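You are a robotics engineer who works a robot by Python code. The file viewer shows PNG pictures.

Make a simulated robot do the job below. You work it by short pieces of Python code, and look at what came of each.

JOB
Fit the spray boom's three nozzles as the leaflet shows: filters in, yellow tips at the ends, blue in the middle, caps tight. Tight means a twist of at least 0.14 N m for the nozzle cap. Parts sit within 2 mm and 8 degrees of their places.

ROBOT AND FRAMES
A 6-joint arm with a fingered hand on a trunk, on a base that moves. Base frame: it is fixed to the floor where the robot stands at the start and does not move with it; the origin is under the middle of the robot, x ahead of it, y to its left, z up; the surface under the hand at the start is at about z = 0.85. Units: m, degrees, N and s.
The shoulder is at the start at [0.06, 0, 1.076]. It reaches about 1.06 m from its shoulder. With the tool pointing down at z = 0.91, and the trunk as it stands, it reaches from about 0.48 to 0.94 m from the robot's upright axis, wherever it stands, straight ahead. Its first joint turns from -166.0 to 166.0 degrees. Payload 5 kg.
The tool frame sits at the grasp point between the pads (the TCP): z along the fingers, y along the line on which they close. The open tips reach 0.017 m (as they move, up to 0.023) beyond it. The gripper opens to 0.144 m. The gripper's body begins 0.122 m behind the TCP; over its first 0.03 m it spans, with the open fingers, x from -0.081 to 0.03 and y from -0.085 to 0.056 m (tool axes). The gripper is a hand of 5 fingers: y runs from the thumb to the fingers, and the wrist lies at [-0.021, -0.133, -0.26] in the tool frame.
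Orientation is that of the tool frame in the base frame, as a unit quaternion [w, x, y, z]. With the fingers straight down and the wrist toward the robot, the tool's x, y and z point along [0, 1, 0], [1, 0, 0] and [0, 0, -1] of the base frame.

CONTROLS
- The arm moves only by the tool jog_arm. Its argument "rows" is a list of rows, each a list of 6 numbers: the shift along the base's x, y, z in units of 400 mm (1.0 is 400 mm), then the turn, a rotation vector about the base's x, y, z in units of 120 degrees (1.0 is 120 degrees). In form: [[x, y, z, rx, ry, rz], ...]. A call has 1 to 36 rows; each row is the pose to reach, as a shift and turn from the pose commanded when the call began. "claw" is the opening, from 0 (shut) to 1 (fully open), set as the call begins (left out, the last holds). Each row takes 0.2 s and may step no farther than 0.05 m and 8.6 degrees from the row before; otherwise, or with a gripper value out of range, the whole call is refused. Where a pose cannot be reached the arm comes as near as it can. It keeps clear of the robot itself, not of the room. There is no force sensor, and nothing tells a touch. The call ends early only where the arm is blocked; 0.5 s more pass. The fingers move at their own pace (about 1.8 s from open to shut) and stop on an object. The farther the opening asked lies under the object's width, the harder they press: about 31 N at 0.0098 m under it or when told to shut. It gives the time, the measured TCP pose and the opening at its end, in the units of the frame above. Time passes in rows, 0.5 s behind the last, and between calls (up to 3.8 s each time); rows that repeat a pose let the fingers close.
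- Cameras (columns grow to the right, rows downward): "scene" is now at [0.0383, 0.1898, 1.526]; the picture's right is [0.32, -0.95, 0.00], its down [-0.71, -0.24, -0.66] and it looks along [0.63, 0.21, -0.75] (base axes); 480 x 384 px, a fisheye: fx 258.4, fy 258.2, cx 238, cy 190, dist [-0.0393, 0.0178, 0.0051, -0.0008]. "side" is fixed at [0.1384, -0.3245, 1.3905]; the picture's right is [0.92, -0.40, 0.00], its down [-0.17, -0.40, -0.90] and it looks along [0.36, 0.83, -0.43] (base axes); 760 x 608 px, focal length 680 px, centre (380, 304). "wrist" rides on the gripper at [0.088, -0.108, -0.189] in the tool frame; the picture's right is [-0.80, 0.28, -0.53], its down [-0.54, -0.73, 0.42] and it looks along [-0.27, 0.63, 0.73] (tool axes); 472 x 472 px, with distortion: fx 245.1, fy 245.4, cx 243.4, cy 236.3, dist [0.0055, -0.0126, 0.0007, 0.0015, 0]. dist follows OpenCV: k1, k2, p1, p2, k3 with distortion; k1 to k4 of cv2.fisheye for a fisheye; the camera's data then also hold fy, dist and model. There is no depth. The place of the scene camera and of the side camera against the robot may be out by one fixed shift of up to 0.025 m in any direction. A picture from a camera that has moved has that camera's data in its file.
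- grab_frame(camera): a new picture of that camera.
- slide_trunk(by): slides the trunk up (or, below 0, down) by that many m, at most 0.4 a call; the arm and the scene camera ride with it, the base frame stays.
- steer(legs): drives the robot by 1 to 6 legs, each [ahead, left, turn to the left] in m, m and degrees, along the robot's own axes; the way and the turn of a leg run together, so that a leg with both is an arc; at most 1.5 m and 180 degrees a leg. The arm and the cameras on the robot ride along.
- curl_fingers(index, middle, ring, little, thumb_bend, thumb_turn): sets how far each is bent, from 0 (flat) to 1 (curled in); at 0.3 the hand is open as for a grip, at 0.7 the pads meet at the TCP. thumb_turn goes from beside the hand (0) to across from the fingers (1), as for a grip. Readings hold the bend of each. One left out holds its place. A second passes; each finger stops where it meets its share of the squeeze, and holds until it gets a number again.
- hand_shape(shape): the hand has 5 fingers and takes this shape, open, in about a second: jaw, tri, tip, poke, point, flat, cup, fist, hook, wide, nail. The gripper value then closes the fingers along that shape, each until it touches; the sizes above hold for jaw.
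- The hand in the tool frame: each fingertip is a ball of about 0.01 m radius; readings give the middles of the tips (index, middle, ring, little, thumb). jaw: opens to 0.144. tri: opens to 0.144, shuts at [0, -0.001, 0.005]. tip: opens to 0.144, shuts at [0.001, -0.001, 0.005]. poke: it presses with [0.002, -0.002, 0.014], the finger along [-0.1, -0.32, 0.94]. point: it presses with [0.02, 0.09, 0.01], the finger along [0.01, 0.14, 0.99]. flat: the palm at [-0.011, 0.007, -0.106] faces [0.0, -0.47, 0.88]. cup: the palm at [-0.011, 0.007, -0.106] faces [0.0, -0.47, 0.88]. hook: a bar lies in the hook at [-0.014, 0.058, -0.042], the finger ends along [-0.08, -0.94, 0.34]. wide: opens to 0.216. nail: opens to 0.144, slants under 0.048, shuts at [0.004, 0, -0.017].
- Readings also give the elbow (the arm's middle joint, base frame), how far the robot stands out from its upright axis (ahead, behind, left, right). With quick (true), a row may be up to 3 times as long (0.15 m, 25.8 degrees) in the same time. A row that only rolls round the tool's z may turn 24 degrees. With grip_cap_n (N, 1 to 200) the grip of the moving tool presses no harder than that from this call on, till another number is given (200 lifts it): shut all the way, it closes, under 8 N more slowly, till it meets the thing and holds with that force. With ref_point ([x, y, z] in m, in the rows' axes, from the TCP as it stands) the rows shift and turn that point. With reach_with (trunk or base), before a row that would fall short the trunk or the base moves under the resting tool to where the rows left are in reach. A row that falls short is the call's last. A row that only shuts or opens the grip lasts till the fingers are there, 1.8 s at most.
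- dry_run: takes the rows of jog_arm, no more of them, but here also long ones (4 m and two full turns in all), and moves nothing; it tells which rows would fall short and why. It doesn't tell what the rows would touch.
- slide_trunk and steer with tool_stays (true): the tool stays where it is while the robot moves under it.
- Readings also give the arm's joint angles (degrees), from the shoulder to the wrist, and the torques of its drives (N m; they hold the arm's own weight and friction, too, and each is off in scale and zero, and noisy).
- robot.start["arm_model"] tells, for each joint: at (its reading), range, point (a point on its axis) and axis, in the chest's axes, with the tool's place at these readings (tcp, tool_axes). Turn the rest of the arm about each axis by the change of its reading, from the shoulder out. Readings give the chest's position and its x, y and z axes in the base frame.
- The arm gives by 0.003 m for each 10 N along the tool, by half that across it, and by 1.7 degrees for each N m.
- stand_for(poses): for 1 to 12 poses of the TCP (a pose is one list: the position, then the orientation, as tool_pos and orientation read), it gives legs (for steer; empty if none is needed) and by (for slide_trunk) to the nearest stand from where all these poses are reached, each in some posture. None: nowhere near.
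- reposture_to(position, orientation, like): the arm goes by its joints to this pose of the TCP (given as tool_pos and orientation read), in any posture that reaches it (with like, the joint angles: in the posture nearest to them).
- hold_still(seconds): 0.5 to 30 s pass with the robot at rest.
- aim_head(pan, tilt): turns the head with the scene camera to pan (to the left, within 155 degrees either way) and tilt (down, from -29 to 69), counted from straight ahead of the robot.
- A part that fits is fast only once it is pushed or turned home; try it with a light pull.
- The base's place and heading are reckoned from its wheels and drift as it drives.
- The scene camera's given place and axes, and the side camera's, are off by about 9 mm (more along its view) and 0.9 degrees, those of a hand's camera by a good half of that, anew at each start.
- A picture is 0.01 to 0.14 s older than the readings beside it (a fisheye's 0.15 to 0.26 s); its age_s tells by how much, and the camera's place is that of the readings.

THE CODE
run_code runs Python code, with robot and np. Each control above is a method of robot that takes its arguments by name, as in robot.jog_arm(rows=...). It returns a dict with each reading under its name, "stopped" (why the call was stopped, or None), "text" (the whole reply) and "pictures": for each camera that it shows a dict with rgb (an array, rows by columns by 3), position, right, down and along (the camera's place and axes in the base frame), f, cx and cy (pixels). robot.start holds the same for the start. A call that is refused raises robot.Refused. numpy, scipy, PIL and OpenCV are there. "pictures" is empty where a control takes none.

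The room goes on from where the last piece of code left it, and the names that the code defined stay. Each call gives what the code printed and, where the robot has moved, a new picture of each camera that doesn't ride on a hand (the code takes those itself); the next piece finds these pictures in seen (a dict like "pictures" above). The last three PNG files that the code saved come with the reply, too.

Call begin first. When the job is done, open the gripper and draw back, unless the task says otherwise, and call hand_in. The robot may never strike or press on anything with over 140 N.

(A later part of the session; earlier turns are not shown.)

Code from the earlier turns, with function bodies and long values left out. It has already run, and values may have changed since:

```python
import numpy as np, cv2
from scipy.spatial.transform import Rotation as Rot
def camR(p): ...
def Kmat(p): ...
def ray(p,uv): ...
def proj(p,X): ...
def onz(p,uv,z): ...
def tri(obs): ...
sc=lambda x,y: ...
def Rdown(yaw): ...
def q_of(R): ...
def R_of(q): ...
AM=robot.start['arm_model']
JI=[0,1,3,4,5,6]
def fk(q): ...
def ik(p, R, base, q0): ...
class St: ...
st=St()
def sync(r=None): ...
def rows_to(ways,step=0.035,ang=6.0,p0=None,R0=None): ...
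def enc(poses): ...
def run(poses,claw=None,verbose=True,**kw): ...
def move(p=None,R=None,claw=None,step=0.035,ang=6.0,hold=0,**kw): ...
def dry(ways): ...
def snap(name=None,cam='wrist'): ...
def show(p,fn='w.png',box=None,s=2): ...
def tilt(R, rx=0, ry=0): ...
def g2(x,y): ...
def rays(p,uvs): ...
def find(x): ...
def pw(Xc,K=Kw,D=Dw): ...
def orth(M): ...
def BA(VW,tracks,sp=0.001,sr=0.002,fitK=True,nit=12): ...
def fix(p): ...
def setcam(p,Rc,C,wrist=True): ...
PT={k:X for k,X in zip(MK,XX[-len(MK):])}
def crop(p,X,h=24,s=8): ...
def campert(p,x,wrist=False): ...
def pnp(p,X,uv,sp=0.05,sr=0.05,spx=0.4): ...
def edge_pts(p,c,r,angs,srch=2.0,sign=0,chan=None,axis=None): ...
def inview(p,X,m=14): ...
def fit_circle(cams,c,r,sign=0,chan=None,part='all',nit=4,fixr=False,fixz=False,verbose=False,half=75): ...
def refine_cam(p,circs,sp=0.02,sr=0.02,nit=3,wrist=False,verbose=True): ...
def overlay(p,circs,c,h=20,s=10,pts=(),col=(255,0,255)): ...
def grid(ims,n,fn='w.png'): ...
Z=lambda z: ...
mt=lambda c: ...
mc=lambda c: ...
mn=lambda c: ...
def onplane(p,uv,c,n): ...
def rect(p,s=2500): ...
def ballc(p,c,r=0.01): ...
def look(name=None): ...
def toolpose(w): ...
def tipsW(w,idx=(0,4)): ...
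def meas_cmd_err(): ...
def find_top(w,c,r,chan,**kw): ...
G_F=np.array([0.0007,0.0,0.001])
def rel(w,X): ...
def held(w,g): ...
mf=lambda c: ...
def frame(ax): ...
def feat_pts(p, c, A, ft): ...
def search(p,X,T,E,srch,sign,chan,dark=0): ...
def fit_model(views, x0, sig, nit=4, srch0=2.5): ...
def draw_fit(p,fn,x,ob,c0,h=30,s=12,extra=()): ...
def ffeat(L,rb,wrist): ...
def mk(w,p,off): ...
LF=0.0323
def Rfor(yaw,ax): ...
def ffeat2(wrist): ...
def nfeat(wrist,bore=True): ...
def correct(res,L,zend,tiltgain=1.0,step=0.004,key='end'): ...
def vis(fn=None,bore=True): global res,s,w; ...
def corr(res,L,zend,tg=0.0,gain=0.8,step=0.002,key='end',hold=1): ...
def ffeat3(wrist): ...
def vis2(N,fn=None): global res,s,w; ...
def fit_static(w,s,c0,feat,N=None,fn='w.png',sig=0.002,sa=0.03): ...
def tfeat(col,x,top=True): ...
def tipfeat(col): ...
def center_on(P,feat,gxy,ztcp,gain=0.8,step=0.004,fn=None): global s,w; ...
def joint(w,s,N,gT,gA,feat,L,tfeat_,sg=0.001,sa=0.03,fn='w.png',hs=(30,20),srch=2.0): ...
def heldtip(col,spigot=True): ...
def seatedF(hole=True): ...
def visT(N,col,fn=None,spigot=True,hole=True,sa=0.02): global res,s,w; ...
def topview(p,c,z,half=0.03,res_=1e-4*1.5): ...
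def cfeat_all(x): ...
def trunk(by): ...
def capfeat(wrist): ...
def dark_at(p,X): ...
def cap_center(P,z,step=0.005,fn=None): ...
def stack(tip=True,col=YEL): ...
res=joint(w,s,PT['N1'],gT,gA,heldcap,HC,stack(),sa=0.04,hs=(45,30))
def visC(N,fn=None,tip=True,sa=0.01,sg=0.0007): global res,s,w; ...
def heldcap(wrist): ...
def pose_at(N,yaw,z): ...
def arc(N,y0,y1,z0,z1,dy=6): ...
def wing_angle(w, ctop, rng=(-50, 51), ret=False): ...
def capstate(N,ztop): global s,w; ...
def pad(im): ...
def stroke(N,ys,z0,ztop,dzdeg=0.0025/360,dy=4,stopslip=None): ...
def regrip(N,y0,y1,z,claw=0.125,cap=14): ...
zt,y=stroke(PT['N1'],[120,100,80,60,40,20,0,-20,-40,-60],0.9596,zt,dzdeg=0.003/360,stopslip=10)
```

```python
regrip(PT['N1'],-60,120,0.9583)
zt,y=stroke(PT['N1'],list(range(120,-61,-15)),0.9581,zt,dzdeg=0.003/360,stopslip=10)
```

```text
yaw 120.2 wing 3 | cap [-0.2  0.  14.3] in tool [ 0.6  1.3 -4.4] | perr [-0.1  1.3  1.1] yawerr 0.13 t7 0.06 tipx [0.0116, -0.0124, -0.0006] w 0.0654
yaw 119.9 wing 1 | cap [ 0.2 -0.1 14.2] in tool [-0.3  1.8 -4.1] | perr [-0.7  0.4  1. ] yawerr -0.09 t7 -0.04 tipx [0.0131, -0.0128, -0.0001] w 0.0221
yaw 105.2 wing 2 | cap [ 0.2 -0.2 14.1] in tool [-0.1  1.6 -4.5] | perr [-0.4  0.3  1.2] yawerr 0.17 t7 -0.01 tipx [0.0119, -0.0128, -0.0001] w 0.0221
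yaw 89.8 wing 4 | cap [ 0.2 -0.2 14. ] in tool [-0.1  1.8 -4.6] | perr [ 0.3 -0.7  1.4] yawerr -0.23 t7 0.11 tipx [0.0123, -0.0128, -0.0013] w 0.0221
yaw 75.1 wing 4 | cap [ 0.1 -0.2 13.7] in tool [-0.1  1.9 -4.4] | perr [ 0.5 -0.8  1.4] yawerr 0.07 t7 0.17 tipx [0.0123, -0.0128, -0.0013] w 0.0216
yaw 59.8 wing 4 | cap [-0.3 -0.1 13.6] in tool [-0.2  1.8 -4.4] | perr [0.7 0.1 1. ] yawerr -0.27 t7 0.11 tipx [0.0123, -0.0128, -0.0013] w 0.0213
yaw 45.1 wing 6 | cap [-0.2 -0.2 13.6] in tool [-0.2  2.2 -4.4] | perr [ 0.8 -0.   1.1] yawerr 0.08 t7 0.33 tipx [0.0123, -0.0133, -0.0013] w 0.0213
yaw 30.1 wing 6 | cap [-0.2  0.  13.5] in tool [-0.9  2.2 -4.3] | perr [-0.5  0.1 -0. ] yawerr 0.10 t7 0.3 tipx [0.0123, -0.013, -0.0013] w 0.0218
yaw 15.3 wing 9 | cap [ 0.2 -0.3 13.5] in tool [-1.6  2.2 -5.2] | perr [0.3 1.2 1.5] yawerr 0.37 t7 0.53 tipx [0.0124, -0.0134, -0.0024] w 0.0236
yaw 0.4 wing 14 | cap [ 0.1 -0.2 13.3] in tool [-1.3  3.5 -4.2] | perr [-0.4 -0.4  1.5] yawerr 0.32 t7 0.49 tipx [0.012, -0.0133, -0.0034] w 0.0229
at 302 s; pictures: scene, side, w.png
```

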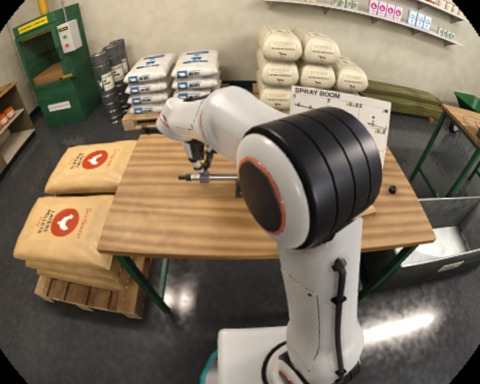

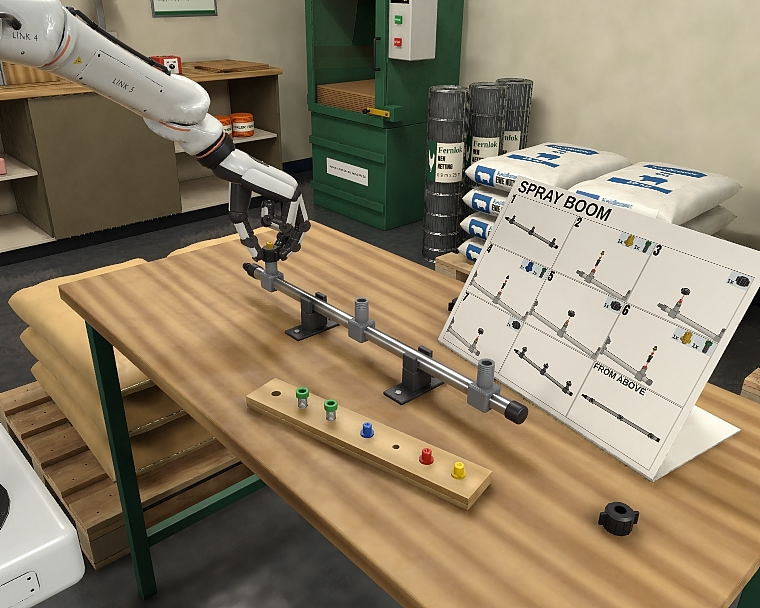

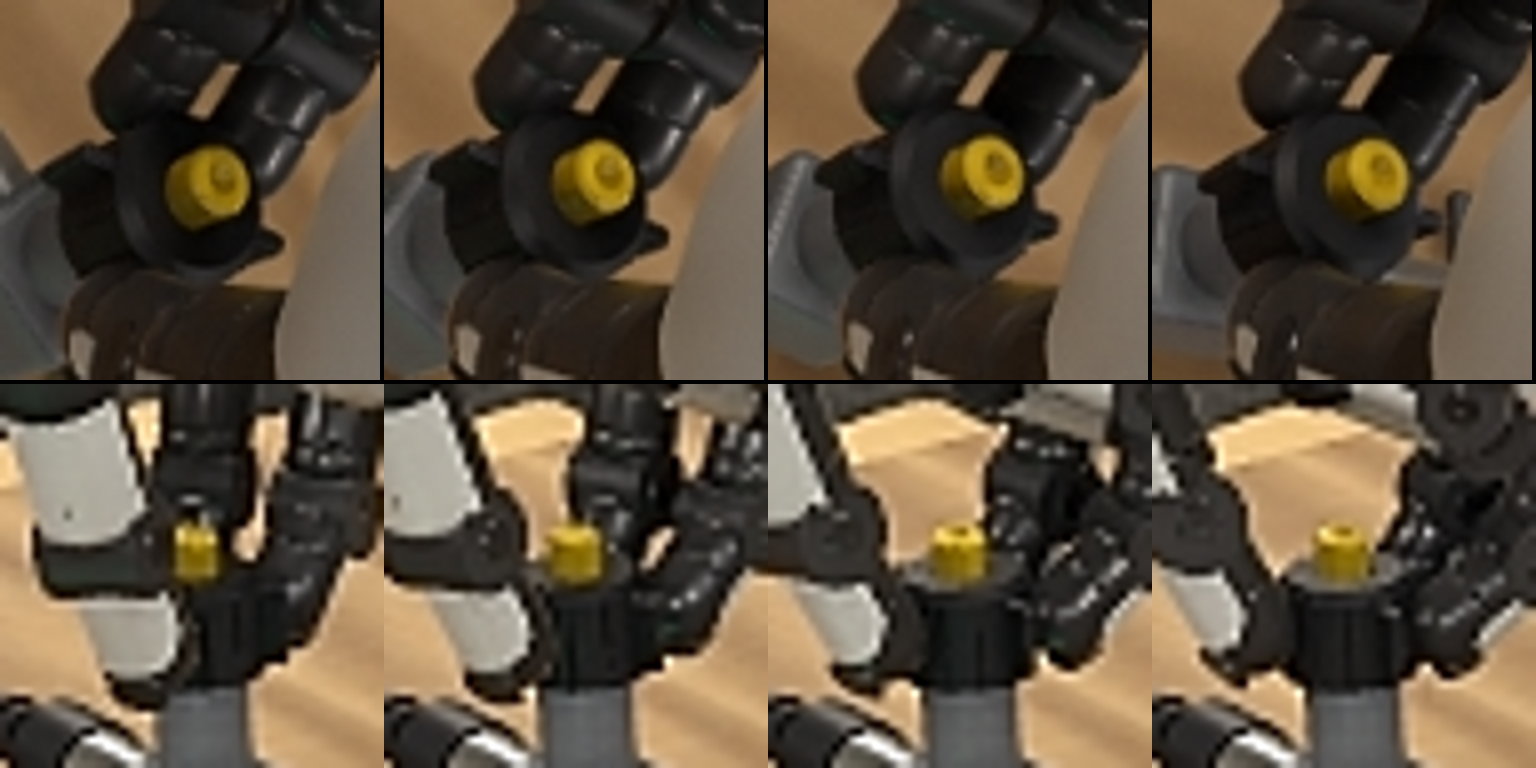

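```python
zt,y=stroke(PT['N1'],[0,-6,-12,-18],st.p[2],zt,dzdeg=0,dy=2,stopslip=14)
T=[]
for i in range(6): st.last=robot.hold_still(seconds=0.5);T.append(st.last['joint torques'])
T1=np.mean(T,0);print(T1,np.std(T,0),st.last['joint angles'],st.last['orientation'])
```

```text
yaw 0.4 wing 14 | cap [ 0.1 -0.2 13.4] in tool [-1.3  3.5 -4.2] | perr [-0.4 -0.4  1.5] yawerr 0.32 t7 0.49 tipx [0.012, -0.0133, -0.0034] w 0.0229
yaw -5.6 wing 17 | cap [ 0.  -0.4 13.4] in tool [-3.5  3.4 -4.6] | perr [0.2 2.1 1.7] yawerr 0.57 t7 0.08 tipx [0.0121, -0.0131, 0.0042] w 0.0215
yaw -11.6 wing 20 | cap [ 0.  -0.4 13.4] in tool [-4.2  3.8 -5. ] | perr [0.5 2.3 0. ] yawerr 0.39 t7 0.03 tipx [0.0114, -0.0121, 0.0005] w 0.0233
yaw -17.4 wing 18 | cap [ 0.  -0.3 13.4] in tool [-4.8  4.1 -5.1] | perr [0.  2.8 0.5] yawerr 0.59 t7 -0.16 tipx [0.0114, -0.0121, -0.0008] w 0.0227
[  1.0417 -25.6633   0.2733 -10.435   -1.8433   1.0367  -0.155 ] [0.2968 0.288  0.3164 0.4427 0.0918 0.0314 0.0553] [-31.8, 26.0, 0.0, 87.8, -60.0, 68.1, 69.0] [0.002, 0.805, 0.594, -0.001]
at 309 s; pictures: scene, side, w.png
```

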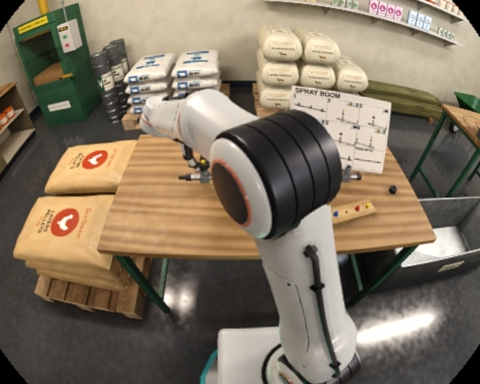

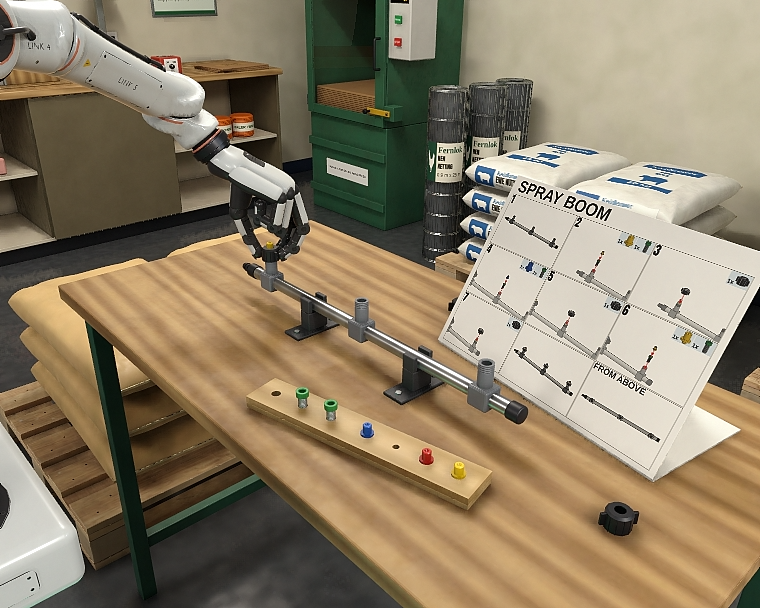

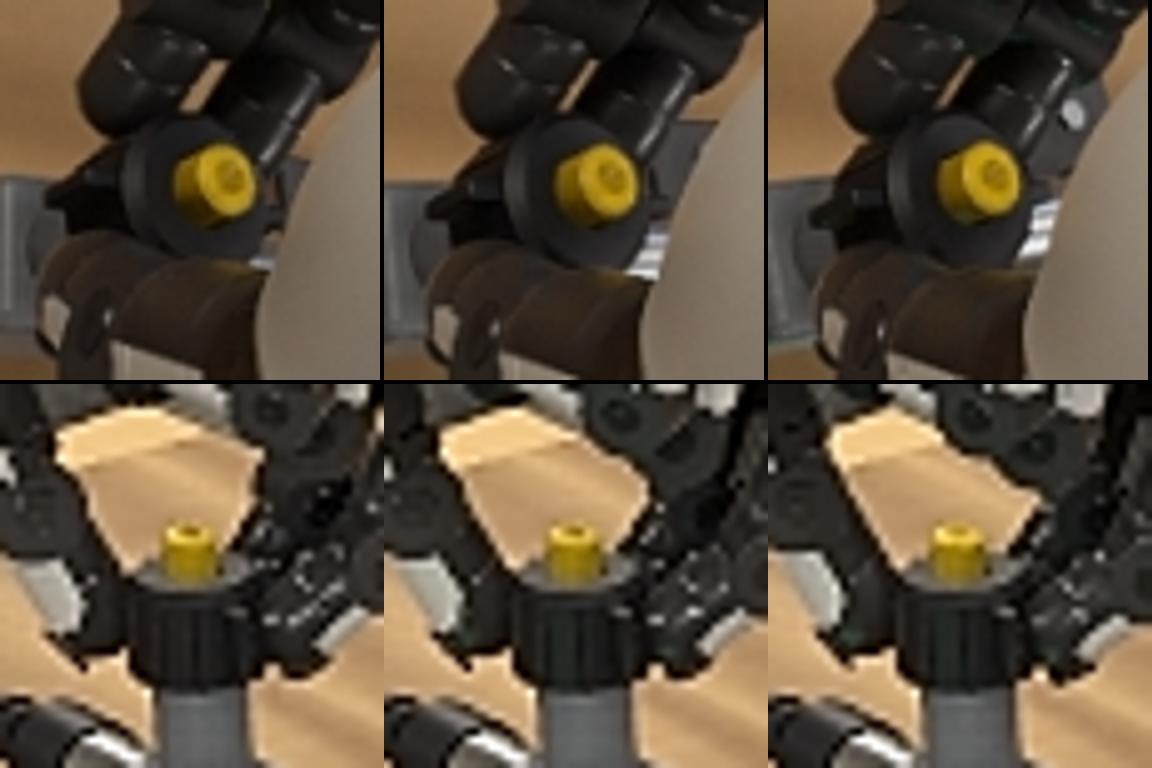

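```python
def torq(n=20):
    T=[]
    for i in range(n): st.last=robot.hold_still(seconds=0.5);T.append(st.last['joint torques'])
    return np.mean(T,0)
def wrench(dT,q,P):
    # drive torques -> force and moment (base axes) that the hand puts on the point P
    r=st.last;Rb=np.array(r['chest axes']).T;cp=np.array(r['chest position'])
    Rm=np.eye(3);t=np.zeros(3);J=[]
    for i in JI:
        a=np.array(AM['axis'][i]);a=a/np.linalg.norm(a);p=np.array(AM['point'][i])
        aw=Rb@Rm@a;pw_=cp+Rb@(Rm@p+t);J.append(np.r_[np.cross(aw,P-pw_),aw])
        Ri=Rot.from_rotvec(a*np.radians(q[i]-AM['at'][i])).as_matrix();t=t+Rm@(p-Ri@p);Rm=Rm@Ri
    return np.linalg.solve(np.array(J),np.array(dT)[JI])
T1=(torq(14)*14+T1*6)/20;qq=st.last['joint angles'];o1=R_of(st.last['orientation']);p1=np.array(st.last['tool_pos'])
move(claw=0.45,hold=3)
T0=torq(16);print(T1,T0,T1-T0)
print('wrench',wrench(T1-T0,qq,PT['N1']+Z(0.004)),'defl',np.degrees((o1*R_of(st.last['orientation']).inv()).as_rotvec()),(p1-st.last['tool_pos'])*1000)
move(st.p+Z(0.03),step=0.01,hold=2)
w,s=look('k1');c=PT['N1']+Z(0.0134)
grid([topview(w,c,c[2]-.0045),overlay(s,[],c,20,10)],2)
```

```text
at [0.4286 0.7794 0.9562] err mm [ 1.2  1.1 -0.9] deg [-0.32  0.05  0.02] w 0.0653 q [-31.8, 26.1, 0.0, 87.8, -60.1, 68.7, 69.4]
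[  0.514  -25.6675   0.3905 -10.697   -1.786    0.9305  -0.122 ] [ -0.75   -26.7669   0.6388 -13.2244  -2.3369  -0.6425   0.0194] [ 1.264   1.0994 -0.2483  2.5274  0.5509  1.573  -0.1414]
wrench [-2.8009 -4.2906 -0.5357 -0.026   0.3832 -0.288 ] defl [0.0002 0.0021 0.7331] [0.2 2.3 2. ]
at [0.4264 0.7785 0.9868] err mm [-1.   0.2 -0.3] deg [-0.32  0.05  0.02] w 0.0653 q [-32.0, 24.5, 0.0, 85.7, -59.9, 72.2, 65.5]
at 327 s; pictures: scene, side, w.png
```

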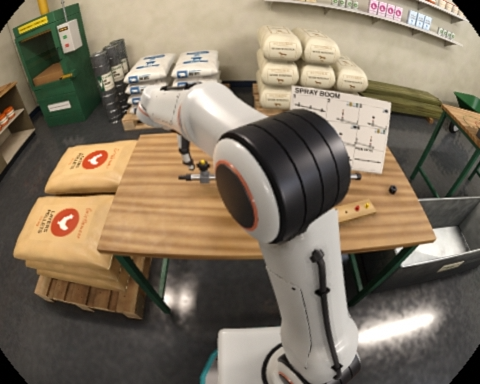

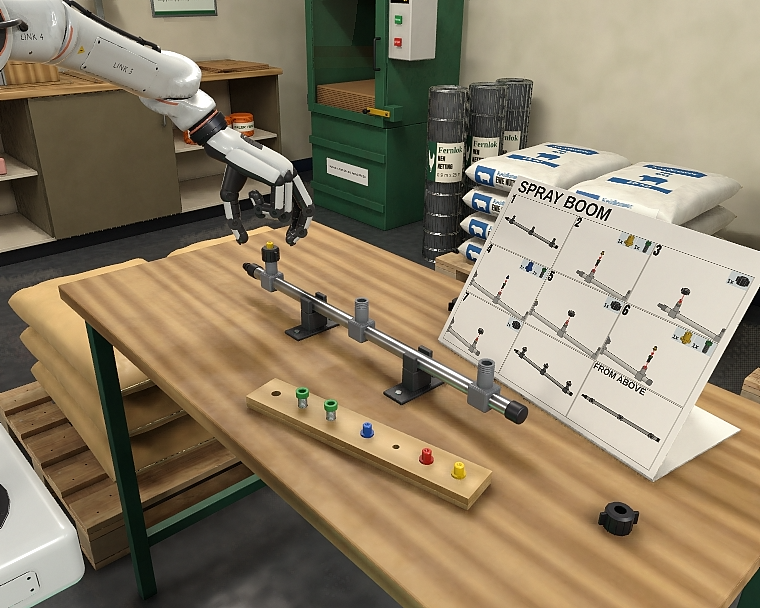

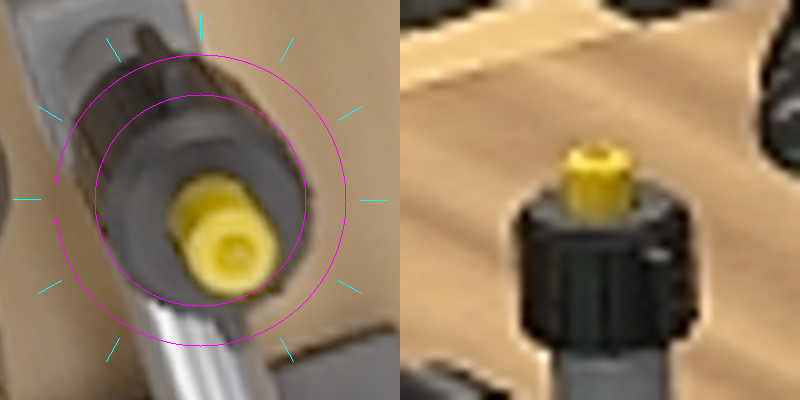

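```python
def wing_abs(N,ztop=0.0134):
    w,s=look();tp,Rt=toolpose(w);return np.degrees(np.arctan2(Rt[1,1],Rt[0,1]))
p,R=pose_at(PT['N1'],28,0.985);move(p,R,verbose=False)
p,R=pose_at(PT['N1'],28,0.9572);move(p,R,step=0.007,hold=2)
zt,wa,im=capstate(PT['N1'],0.0134);sA=s
move(claw=0.26,hold=1,verbose=False);move(claw=0.10,hold=3,grip_cap_n=20)
Tg=torq(8);o0=R_of(st.last['orientation'])
zt,y=stroke(PT['N1'],[28,23,18,13,8],st.p[2],zt,dzdeg=0,dy=2,stopslip=22)
T1=torq(12);qq=st.last['joint angles'];o1=R_of(st.last['orientation'])
move(claw=0.45,hold=3)
T0=torq(12)
print('wrench',wrench(T1-T0,qq,PT['N1']+Z(0.004)),'defl',np.degrees((o1*R_of(st.last['orientation']).inv()).as_rotvec()))
move(st.p+Z(0.03),step=0.01,hold=2)
w,s=look('k2');c=PT['N1']+Z(0.0134)
grid([topview(w,c,c[2]-.0045),overlay(s,[],c,20,10)],2,'a.png')
```

```text
at [0.4265 0.7783 0.9571] err mm [-0.7  2.2 -0.1] deg [-0.53 -0.22  0.15] w 0.0653 q [-22.6, 17.3, 0.0, 100.3, -26.5, 31.7, 18.8]
yaw 28.0 wing -13 | cap [-0.1 -0.2 13.4] in tool [-1.9  1.7 -5.6] | perr [-0.7  2.2 -0.1] yawerr 0.15 t7 0.08 tipx [0.0122, -0.0122, -0.0004] w 0.0653
at [0.427  0.7774 0.9575] err mm [-0.2  1.3  0.3] deg [-0.43 -0.27  0.15] w 0.0232 q [-22.6, 17.3, 0.0, 100.4, -26.5, 31.6, 18.8]
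yaw 28.1 wing -12 | cap [-0.1 -0.  13.2] in tool [-2.8  2.2 -5.2] | perr [-0.1  1.4  0.3] yawerr 0.15 t7 0.11 tipx [0.0118, -0.0124, 0.0004] w 0.0234
yaw 23.2 wing -8 | cap [-0.1 -0.4 13.4] in tool [-2.9  2.2 -6.1] | perr [ 0.1  0.9 -1. ] yawerr 0.26 t7 0.06 tipx [0.0116, -0.013, -0.0024] w 0.0237
yaw 18.3 wing -5 | cap [ 0.1 -0.3 13.4] in tool [-2.7  2.1 -6.4] | perr [-0.   0.5 -1. ] yawerr 0.23 t7 0.24 tipx [0.0116, -0.0128, -0.0023] w 0.0233
yaw 13.4 wing 2 | cap [-0.  -0.2 13.4] in tool [-2.   2.7 -5.9] | perr [ 0.2  0.1 -0.1] yawerr 0.49 t7 0.14 tipx [0.0116, -0.012, -0.0023] w 0.0226
yaw 8.7 wing 3 | cap [-0.  -0.4 13.5] in tool [-1.8  3.1 -5.9] | perr [ 0.2 -0.2 -0.3] yawerr 0.60 t7 0.29 tipx [0.0116, -0.0121, -0.0023] w 0.0235
at [0.425  0.7778 0.9583] err mm [-2.   0.7  1.1] deg [-0.17  0.15  0.28] w 0.0652 q [-27.2, 19.2, 0.0, 97.6, -47.8, 44.7, 49.8]
wrench [-0.8227  0.8157  2.0226 -0.0729  0.1964 -0.2867] defl [-0.149  -0.1729  0.324 ]
at [0.4248 0.7769 0.9875] err mm [-2.2 -0.2  0.3] deg [-0.18  0.31  0.28] w 0.0652 q [-27.2, 17.5, 0.0, 95.6, -46.3, 48.4, 45.4]
at 358 s; pictures: scene, side, w.png, a.png
```

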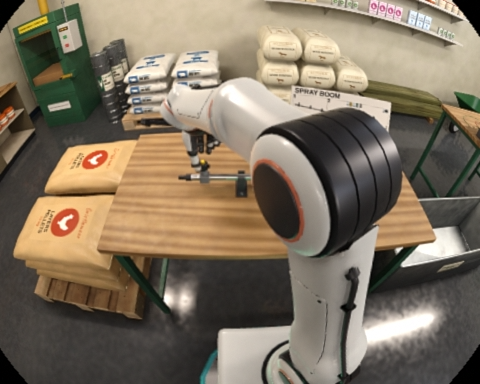

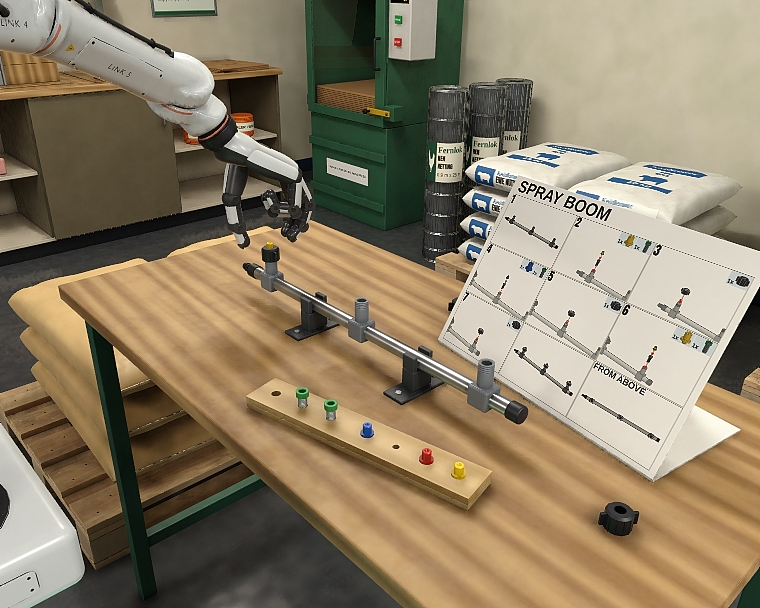

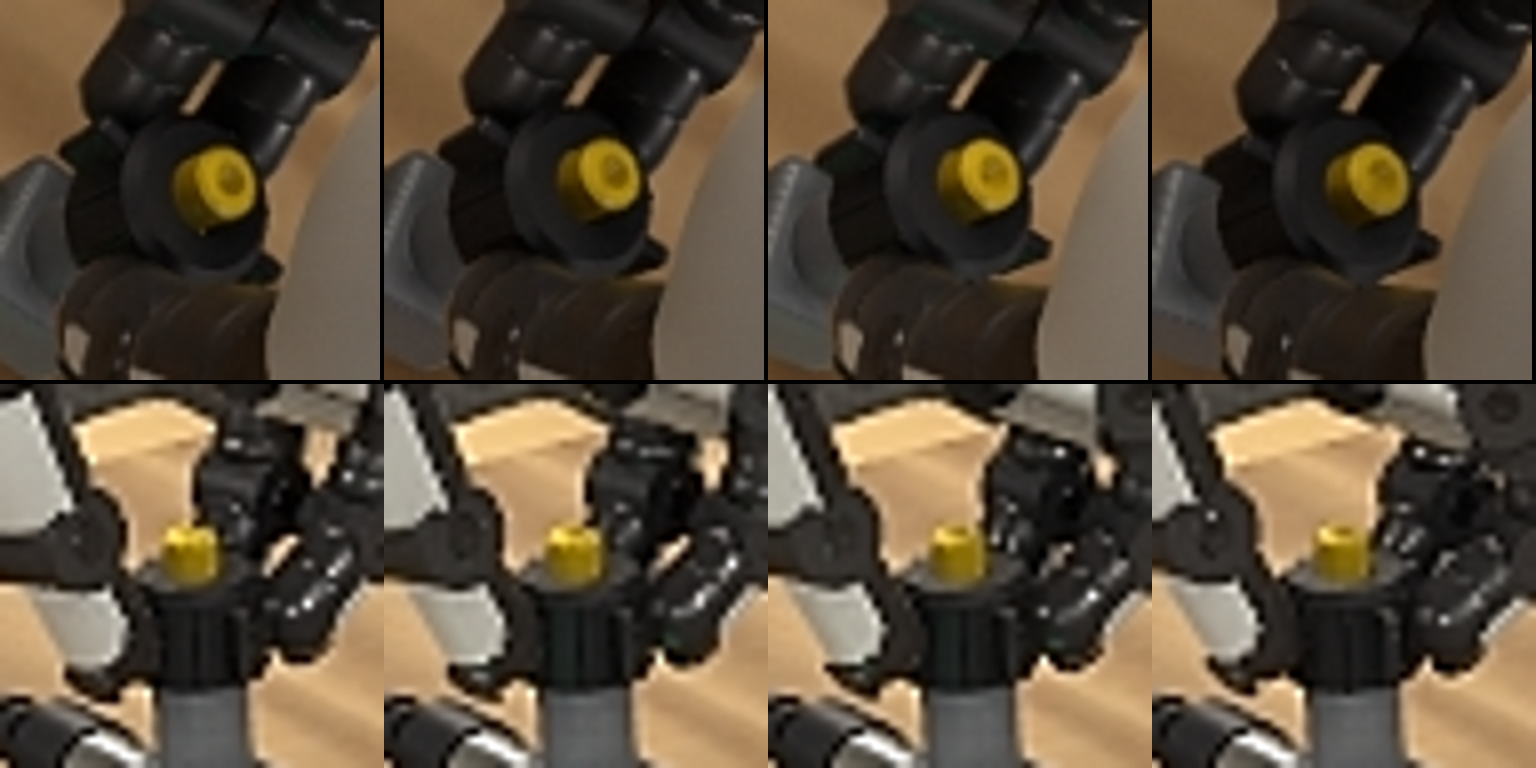

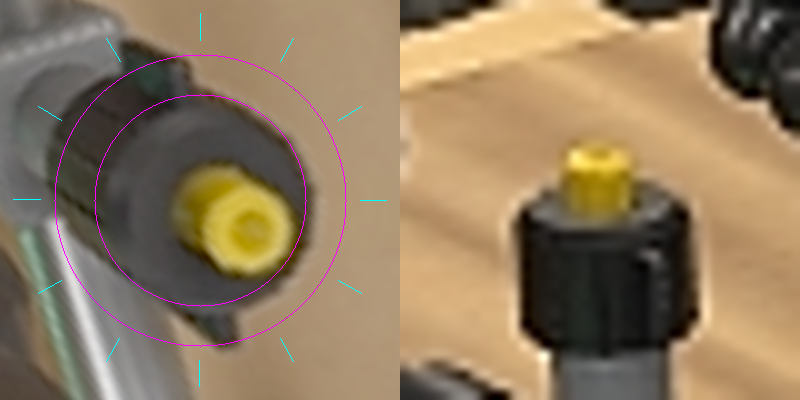

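```python
move(st.p*[1,1,0]+Z(1.04),Rdown(15),step=0.02,verbose=False)
st.last=robot.hand_shape(shape='tip');move(claw=0.24,hold=1,verbose=False)
move([0.42,0.55,1.04],Rdown(20),verbose=False)
trunk(-0.06)
move(PT['F2']+Z(0.13),Rdown(20),verbose=False)
move(PT['F2']+Z(0.04),step=0.02,hold=1)
def green_ok(w,P):
    u,v=np.round(proj(w,P+[0,0.007,0])).astype(int);c=w['rgb'][v,u].astype(int);return c[1]>c[0]+15
def fil_center(P,z,step=0.004,fn=None):
    w_,s_=look()
    if not green_ok(w_,P): show(w_);raise RuntimeError('filter not at its place')
    return center_on(P,ffeat3,(0.0012,-0.0002),z,step=step,fn=fn)
fil_center(PT['F2'],0.901,0.008)
fil_center(PT['F2'],0.8908,0.004)
fil_center(PT['F2'],0.8908,0.004)
fil_center(PT['F2'],None,fn='w.png')
```

```text
trunk None [-0.1326, 0.3329, 0.9948] [1.5 0.2 3.1]
at [0.421  0.5496 1.0425] err mm [-0.5 -0.6 -0.6] deg [0. 0. 0.] w 0.0305 q [-0.9, -7.5, 0.0, 109.4, -12.6, 47.9, -13.2]
at [0.3677 0.4168 0.9284] err mm [-1.6 -0.6 -1.5] deg [ 0.25 -0.04  0.11] w 0.0305 q [18.7, -15.1, 0.0, 133.0, 16.8, 34.0, -47.4]
rel [-1.39  1.14 38.41] tcp z 0.9285 [-0.0002, 0.026, 0.0064] [-0.0004, -0.0285, 0.0043]
at [0.3703 0.4144 0.9   ] err mm [-0.7 -1.5 -2.4] deg [ 0.25 -0.04  0.11] w 0.0305 q [19.2, -12.6, 0.0, 135.0, 22.5, 29.5, -51.6]
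rel [ 1.99  0.05 10.53] tcp z 0.9007 [-0.0002, 0.026, 0.0064] [-0.0004, -0.0285, 0.0043]
at [0.3681 0.4162 0.8913] err mm [-2.9 -0.3 -1.2] deg [0.23 0.12 0.11] w 0.0305 q [19.0, -11.9, 0.0, 135.8, 24.5, 27.8, -52.8]
rel [0.26 0.8  1.3 ] tcp z 0.8915 [-0.0002, 0.026, 0.0064] [-0.0004, -0.0285, 0.0043]
at [0.3709 0.416  0.8905] err mm [-1.1 -0.1 -1.3] deg [ 0.25 -0.04  0.11] w 0.0305 q [19.0, -11.6, 0.0, 135.6, 24.7, 27.8, -53.0]
rel [ 1.49 -0.96  0.77] tcp z 0.8909 [-0.0002, 0.026, 0.0064] [-0.0004, -0.0285, 0.0043]
at 373 s; pictures: scene, side, w.png
```

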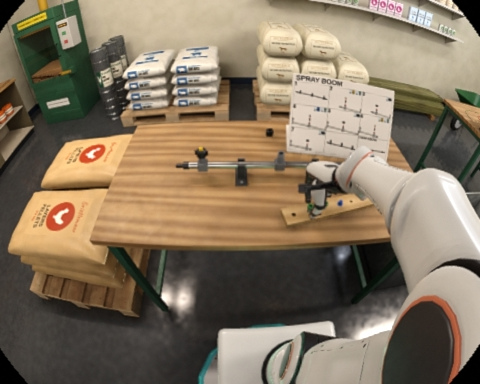

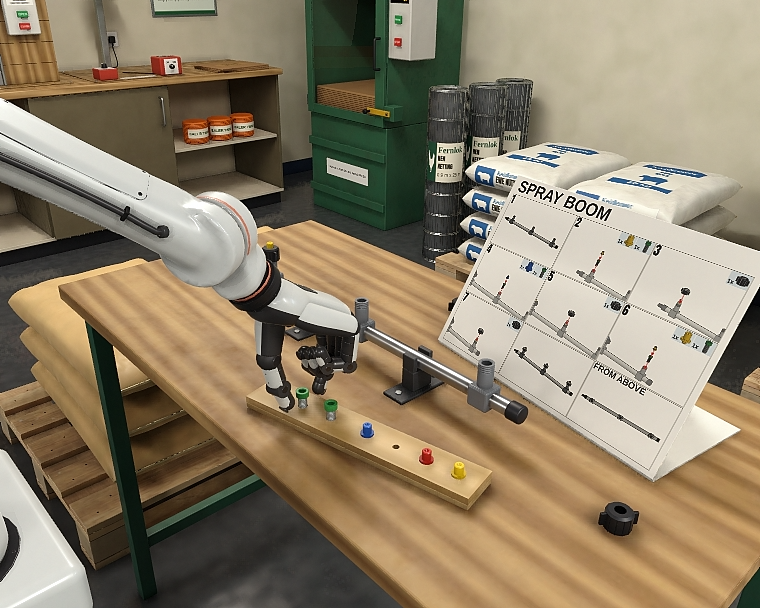

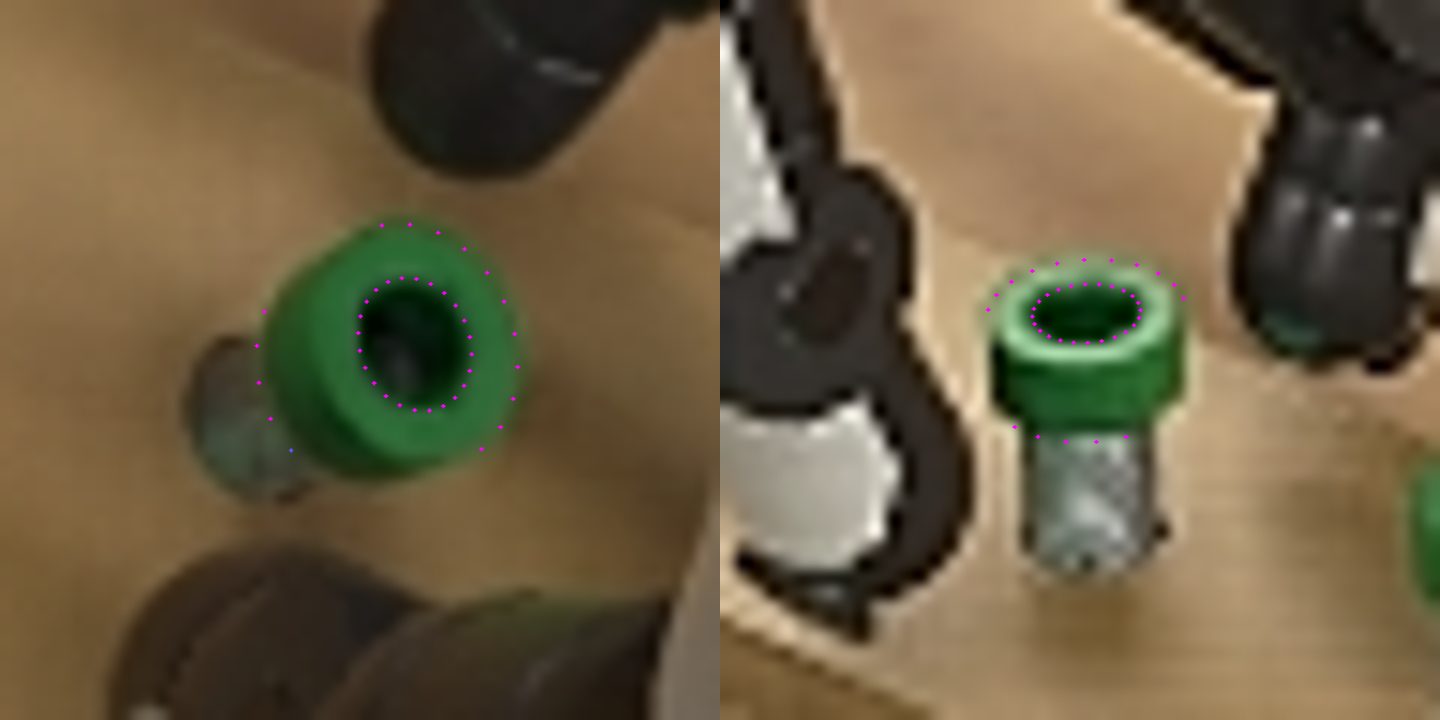

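```python
r=move(claw=0.085,hold=4,grip_cap_n=14);print(r['fingertips'][0],r['fingertips'][4])
move(st.p+Z(0.010),step=0.002,verbose=False);r=move(st.p+Z(0.025),step=0.005,hold=1);print(r['fingertips'][0],r['fingertips'][4])
w,s=look('m1');assert green_ok(w,held(w,G_F))
gT=np.array([0.002,0,0.0003]);gA=np.array([0,0.02,-1.]);gA/=np.linalg.norm(gA)
move(st.p*[1,1,0]+Z(1.03),step=0.02,verbose=False)
R1=Rfor(5,gA);gE=gT-LF*gA
move(PT['N2']+Z(0.05)-R1.apply(gE),R1,step=0.02,ang=4,verbose=False)
move(PT['N2']+Z(0.014)-R1.apply(gE),R1,step=0.008,hold=2)
def visF(N,fn=None,bore=True,sa=0.02):
    global w,s,res
    w,s=look();res=joint(w,s,N,res['gT'],res['gA'],ffeat2,LF,lambda wr:nfeat(wr,bore),sa=sa,fn=fn,hs=(36,24));return res
res=dict(gT=gT,gA=gA);visF(PT['N2'],None,sa=0.05);visF(PT['N2'],'w.png',sa=0.05)
```

```text
at [0.3707 0.416  0.8904] err mm [-1.3 -0.1 -1.4] deg [ 0.25 -0.04  0.11] w 0.0133 q [19.0, -11.6, 0.0, 135.6, 24.7, 27.7, -53.0]
[0.0019, 0.0146, 0.0044] [0.0003, -0.018, 0.0036]
at [0.3715 0.4165 0.9244] err mm [-0.5  0.4 -2.4] deg [ 0.25 -0.04  0.11] w 0.013 q [19.1, -14.4, 0.0, 132.8, 17.8, 33.5, -48.6]
[0.0032, 0.0155, 0.005] [0.0003, -0.018, 0.0036]
at [0.5065 0.5354 0.9944] err mm [-1.5 -1.9 -0.5] deg [0.35 0.11 0.19] w 0.0139 q [0.2, 4.9, 0.0, 103.3, -24.4, 40.8, 11.6]
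gT [ 1.7   0.47 -0.62] gA [-0.004  0.044] d [-0.1   0.05 -0.09] | top [-1.29 -1.5  46.15] end [-2.12 -1.3  13.86] tilt [ 1.5 -0.3]
gT [ 1.74  0.41 -0.74] gA [-0.003  0.046] d [-0.01 -0.   -0.24] | top [-1.27 -1.52 46.12] end [-2.16 -1.35 13.84] tilt [ 1.6 -0.3]
at 384 s; pictures: scene, side, w.png
```

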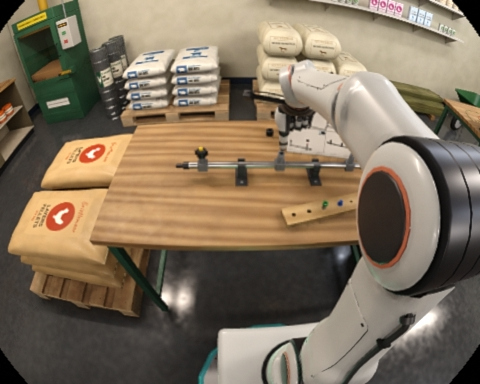

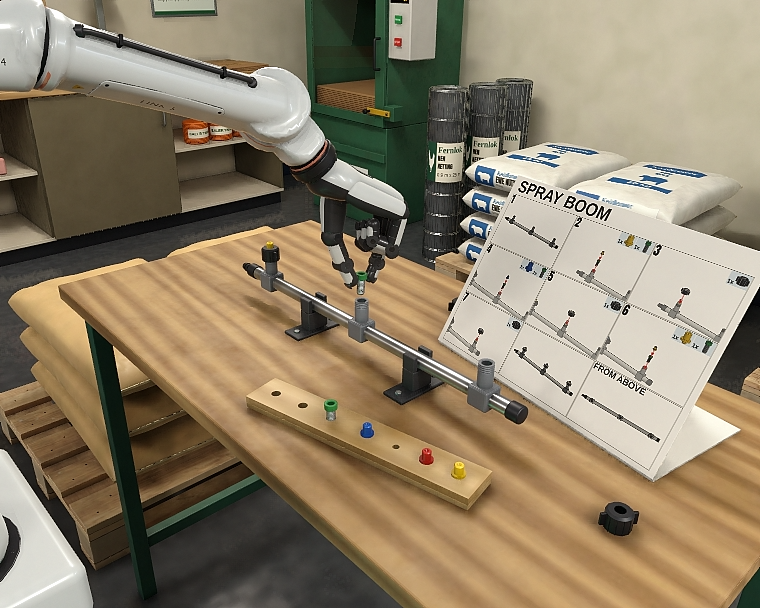

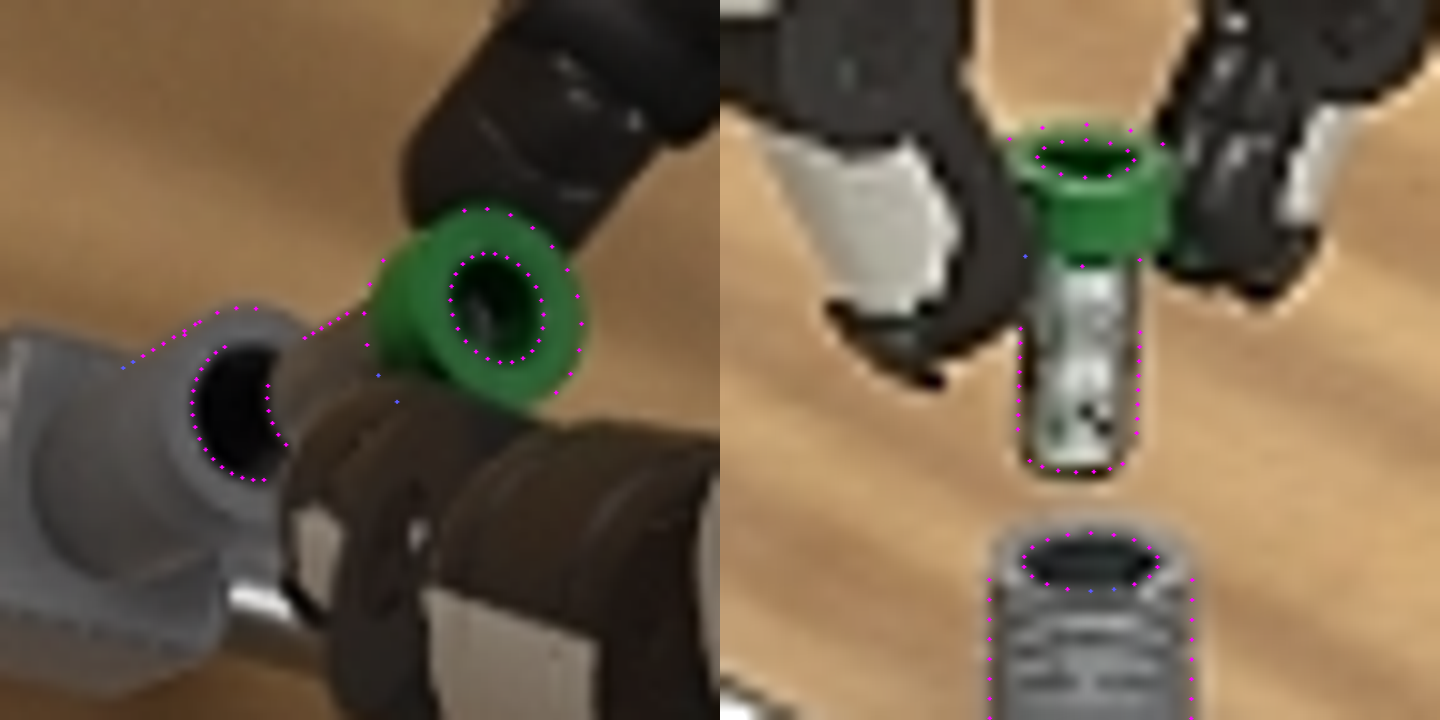

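```python
def enter_filter(N):
    corr(res,LF,0.005,0.7,0.9,step=0.003);visF(N)
    for i in range(7):
        corr(res,LF,0.0016,0,0.7);visF(N,'a.png')
        if np.linalg.norm(res['end'][:2])<0.00065 and res['end'][2]<0.0024: break
    else: print('not centred');return
    corr(res,LF,-0.003,0,0.5);visF(N,'w.png',False)
enter_filter(PT['N2'])
```

```text
at [0.5094 0.5371 0.9849] err mm [ 0.1 -1.5 -1.2] deg [ 0.2  -0.02  0.11] w 0.0139 q [-0.2, 5.0, 0.0, 104.9, -25.9, 37.8, 14.7]
gT [ 1.95  0.09 -1.31] gA [-0.003  0.042] d [-0.35  0.49  0.22] | top [ 0.8   0.37 37.69] end [0.74 0.43 5.39] tilt [ 0.1 -0.1]
at [0.5084 0.538  0.9814] err mm [-0.4 -0.3 -0.9] deg [ 0.2  -0.02  0.11] w 0.0139 q [-0.2, 5.0, 0.0, 105.4, -26.0, 37.3, 15.1]
gT [ 1.87  0.17 -1.13] gA [-0.007  0.032] d [-0.1  -0.37  0.2 ] | top [ 0.07 -0.1  34.02] end [0.28 0.1  1.72] tilt [-0.4 -0.4]
at [0.5081 0.538  0.976 ] err mm [-0.6 -0.2 -1.6] deg [ 0.2  -0.02  0.11] w 0.0139 q [-0.2, 5.2, 0.0, 105.9, -26.1, 36.5, 15.8]
gT [ 1.94  0.12 -1.3 ] gA [-0.015  0.014] d [-0.79  0.03 -0.03] | top [-0.8   0.38 28.93] end [-0.02  0.88 -3.36] tilt [-1.4 -0.9]
at 387 s; pictures: scene, side, a.png, w.png
```

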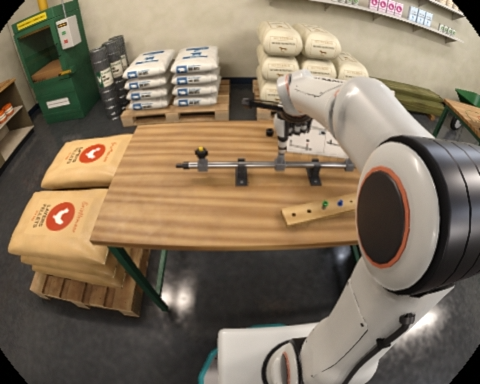

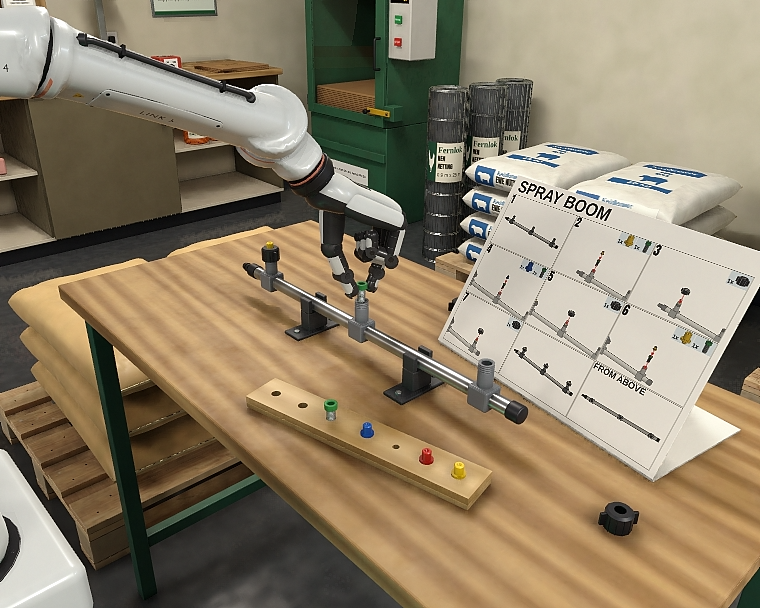

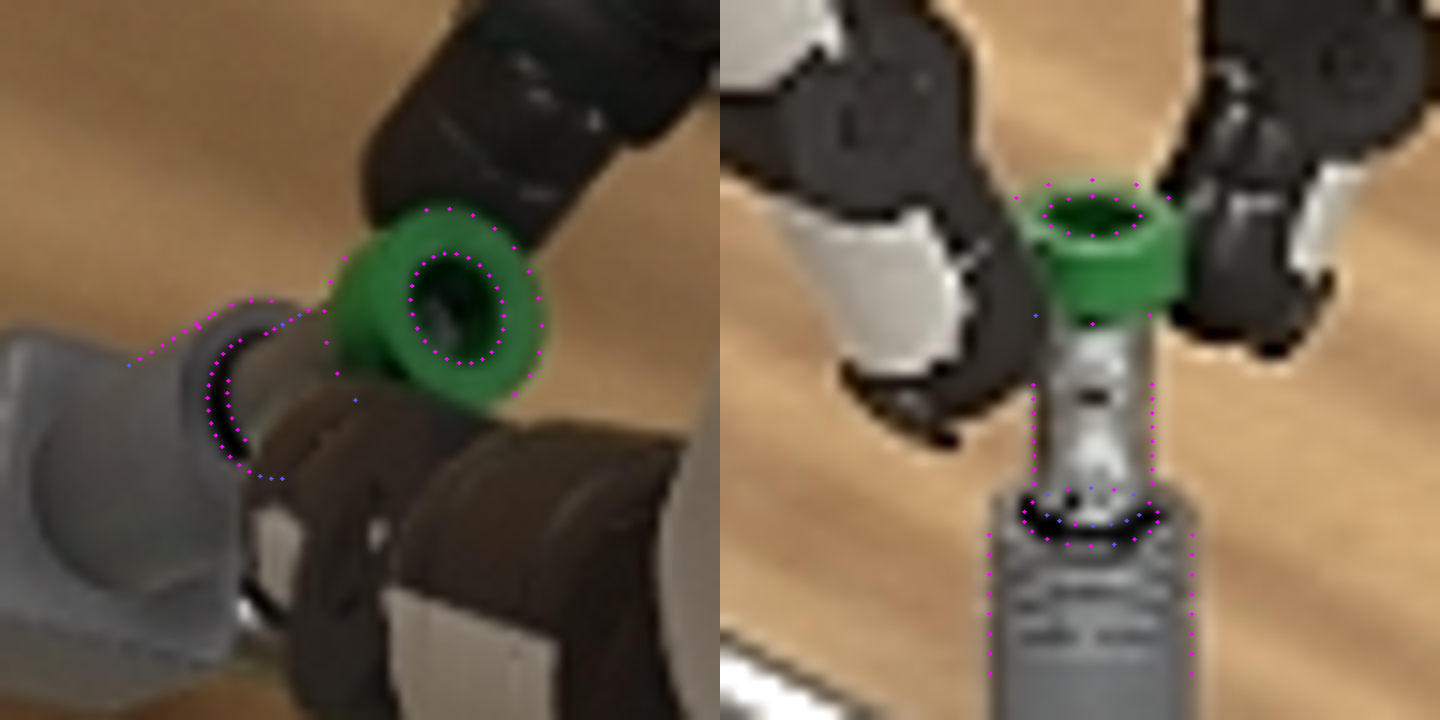

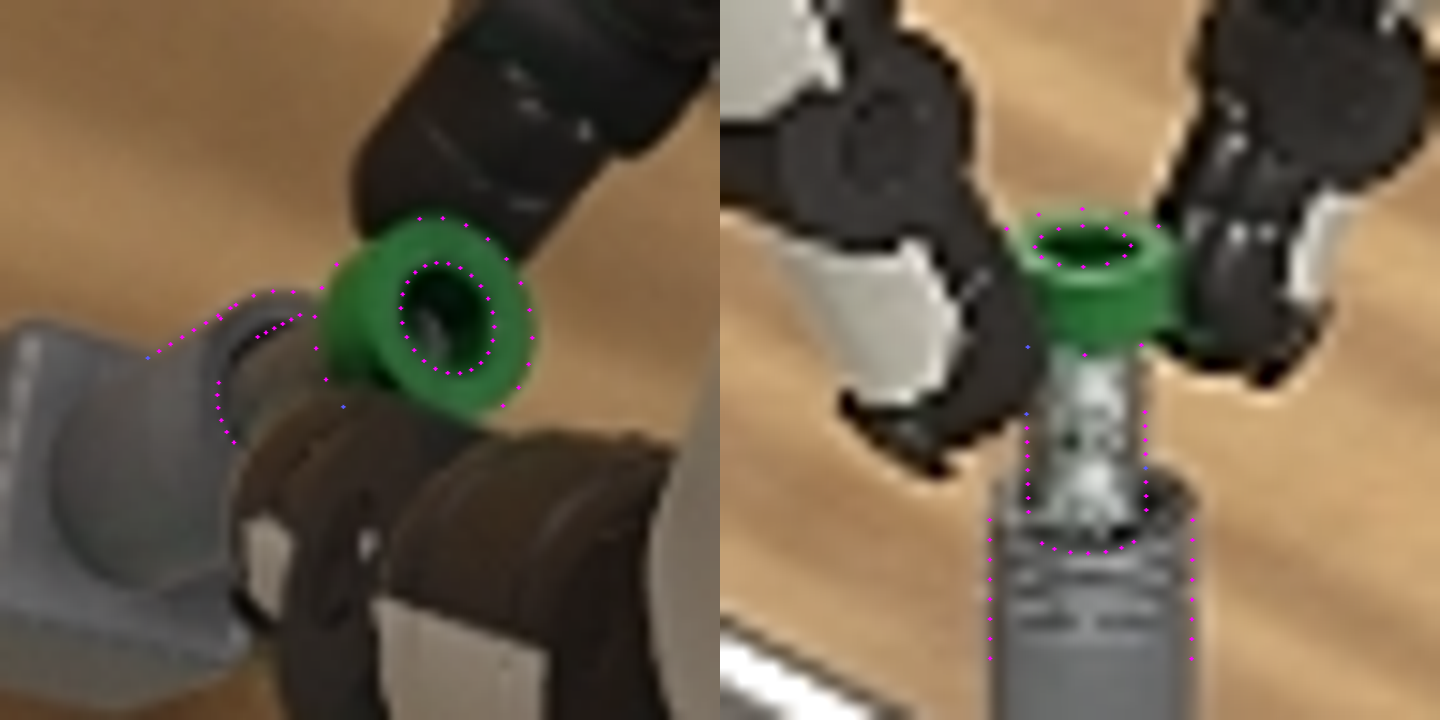

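```python
def vis2(N,fn=None):
    global w,s,res
    w,s=look();res=joint(w,s,N,res['gT'],res['gA'],ffeat3,LF,lambda wr:nfeat(wr,False),sg=0.001,sa=0.005,fn=fn);return res
def finish_filter(N):
    g0=res['gT'][2]
    corr(res,LF,0.020,0,0.5,key='top');vis2(N);assert abs(res['gT'][2]-g0)<0.002
    corr(res,LF,0.0122,0,0.5,key='top');vis2(N,'a.png');assert res['top'][2]<0.015
    move(claw=0.24,hold=3)
    move(st.p+Z(0.04),step=0.008,hold=2)
    w,s=look();c,a,d=fit_static(w,s,N+Z(.008),ffeat3,N);print('seat',(c-N)*1000,np.degrees(a),d*1000);return c
FT2=finish_filter(PT['N2'])
```

```text
at [0.5096 0.5393 0.9676] err mm [ 0.5  1.2 -1.1] deg [ 0.2  -0.02  0.11] w 0.0139 q [-0.3, 5.9, 0.0, 106.4, -26.3, 35.3, 16.8]
gT [ 2.13 -0.24 -1.22] gA [-0.013  0.015] d [-0.27 -0.97  0.43] | top [ 0.91  0.9  20.34] end [  1.65   1.33 -11.94] tilt [-1.3 -0.8]
at [0.5075 0.5369 0.9605] err mm [-1.1 -0.7 -0. ] deg [ 0.2  -0.02  0.11] w 0.0139 q [-0.2, 6.0, 0.0, 107.2, -26.4, 34.1, 17.5]
gT [ 1.96  0.02 -1.15] gA [-0.012  0.015] d [0.64 0.29 0.41] | top [ 0.26 -0.13 13.78] end [  1.02   0.28 -18.51] tilt [-1.3 -0.7]
at [0.5093 0.5365 0.9595] err mm [ 0.7 -1.1 -1. ] deg [ 0.2  -0.02  0.11] w 0.0352 q [-0.2, 6.1, 0.0, 107.2, -26.5, 34.0, 17.6]
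at [0.5082 0.5368 1.0006] err mm [-0.4 -0.8  0.1] deg [ 0.2  -0.02  0.11] w 0.0352 q [-0.2, 4.2, 0.0, 103.5, -25.6, 40.2, 13.0]
seat [-0.2963 -0.5587  8.4466] [-0.2292  1.0425] [-0.3486 -0.3224  0.0437]
at 393 s; pictures: scene, side, a.png, w.png
```

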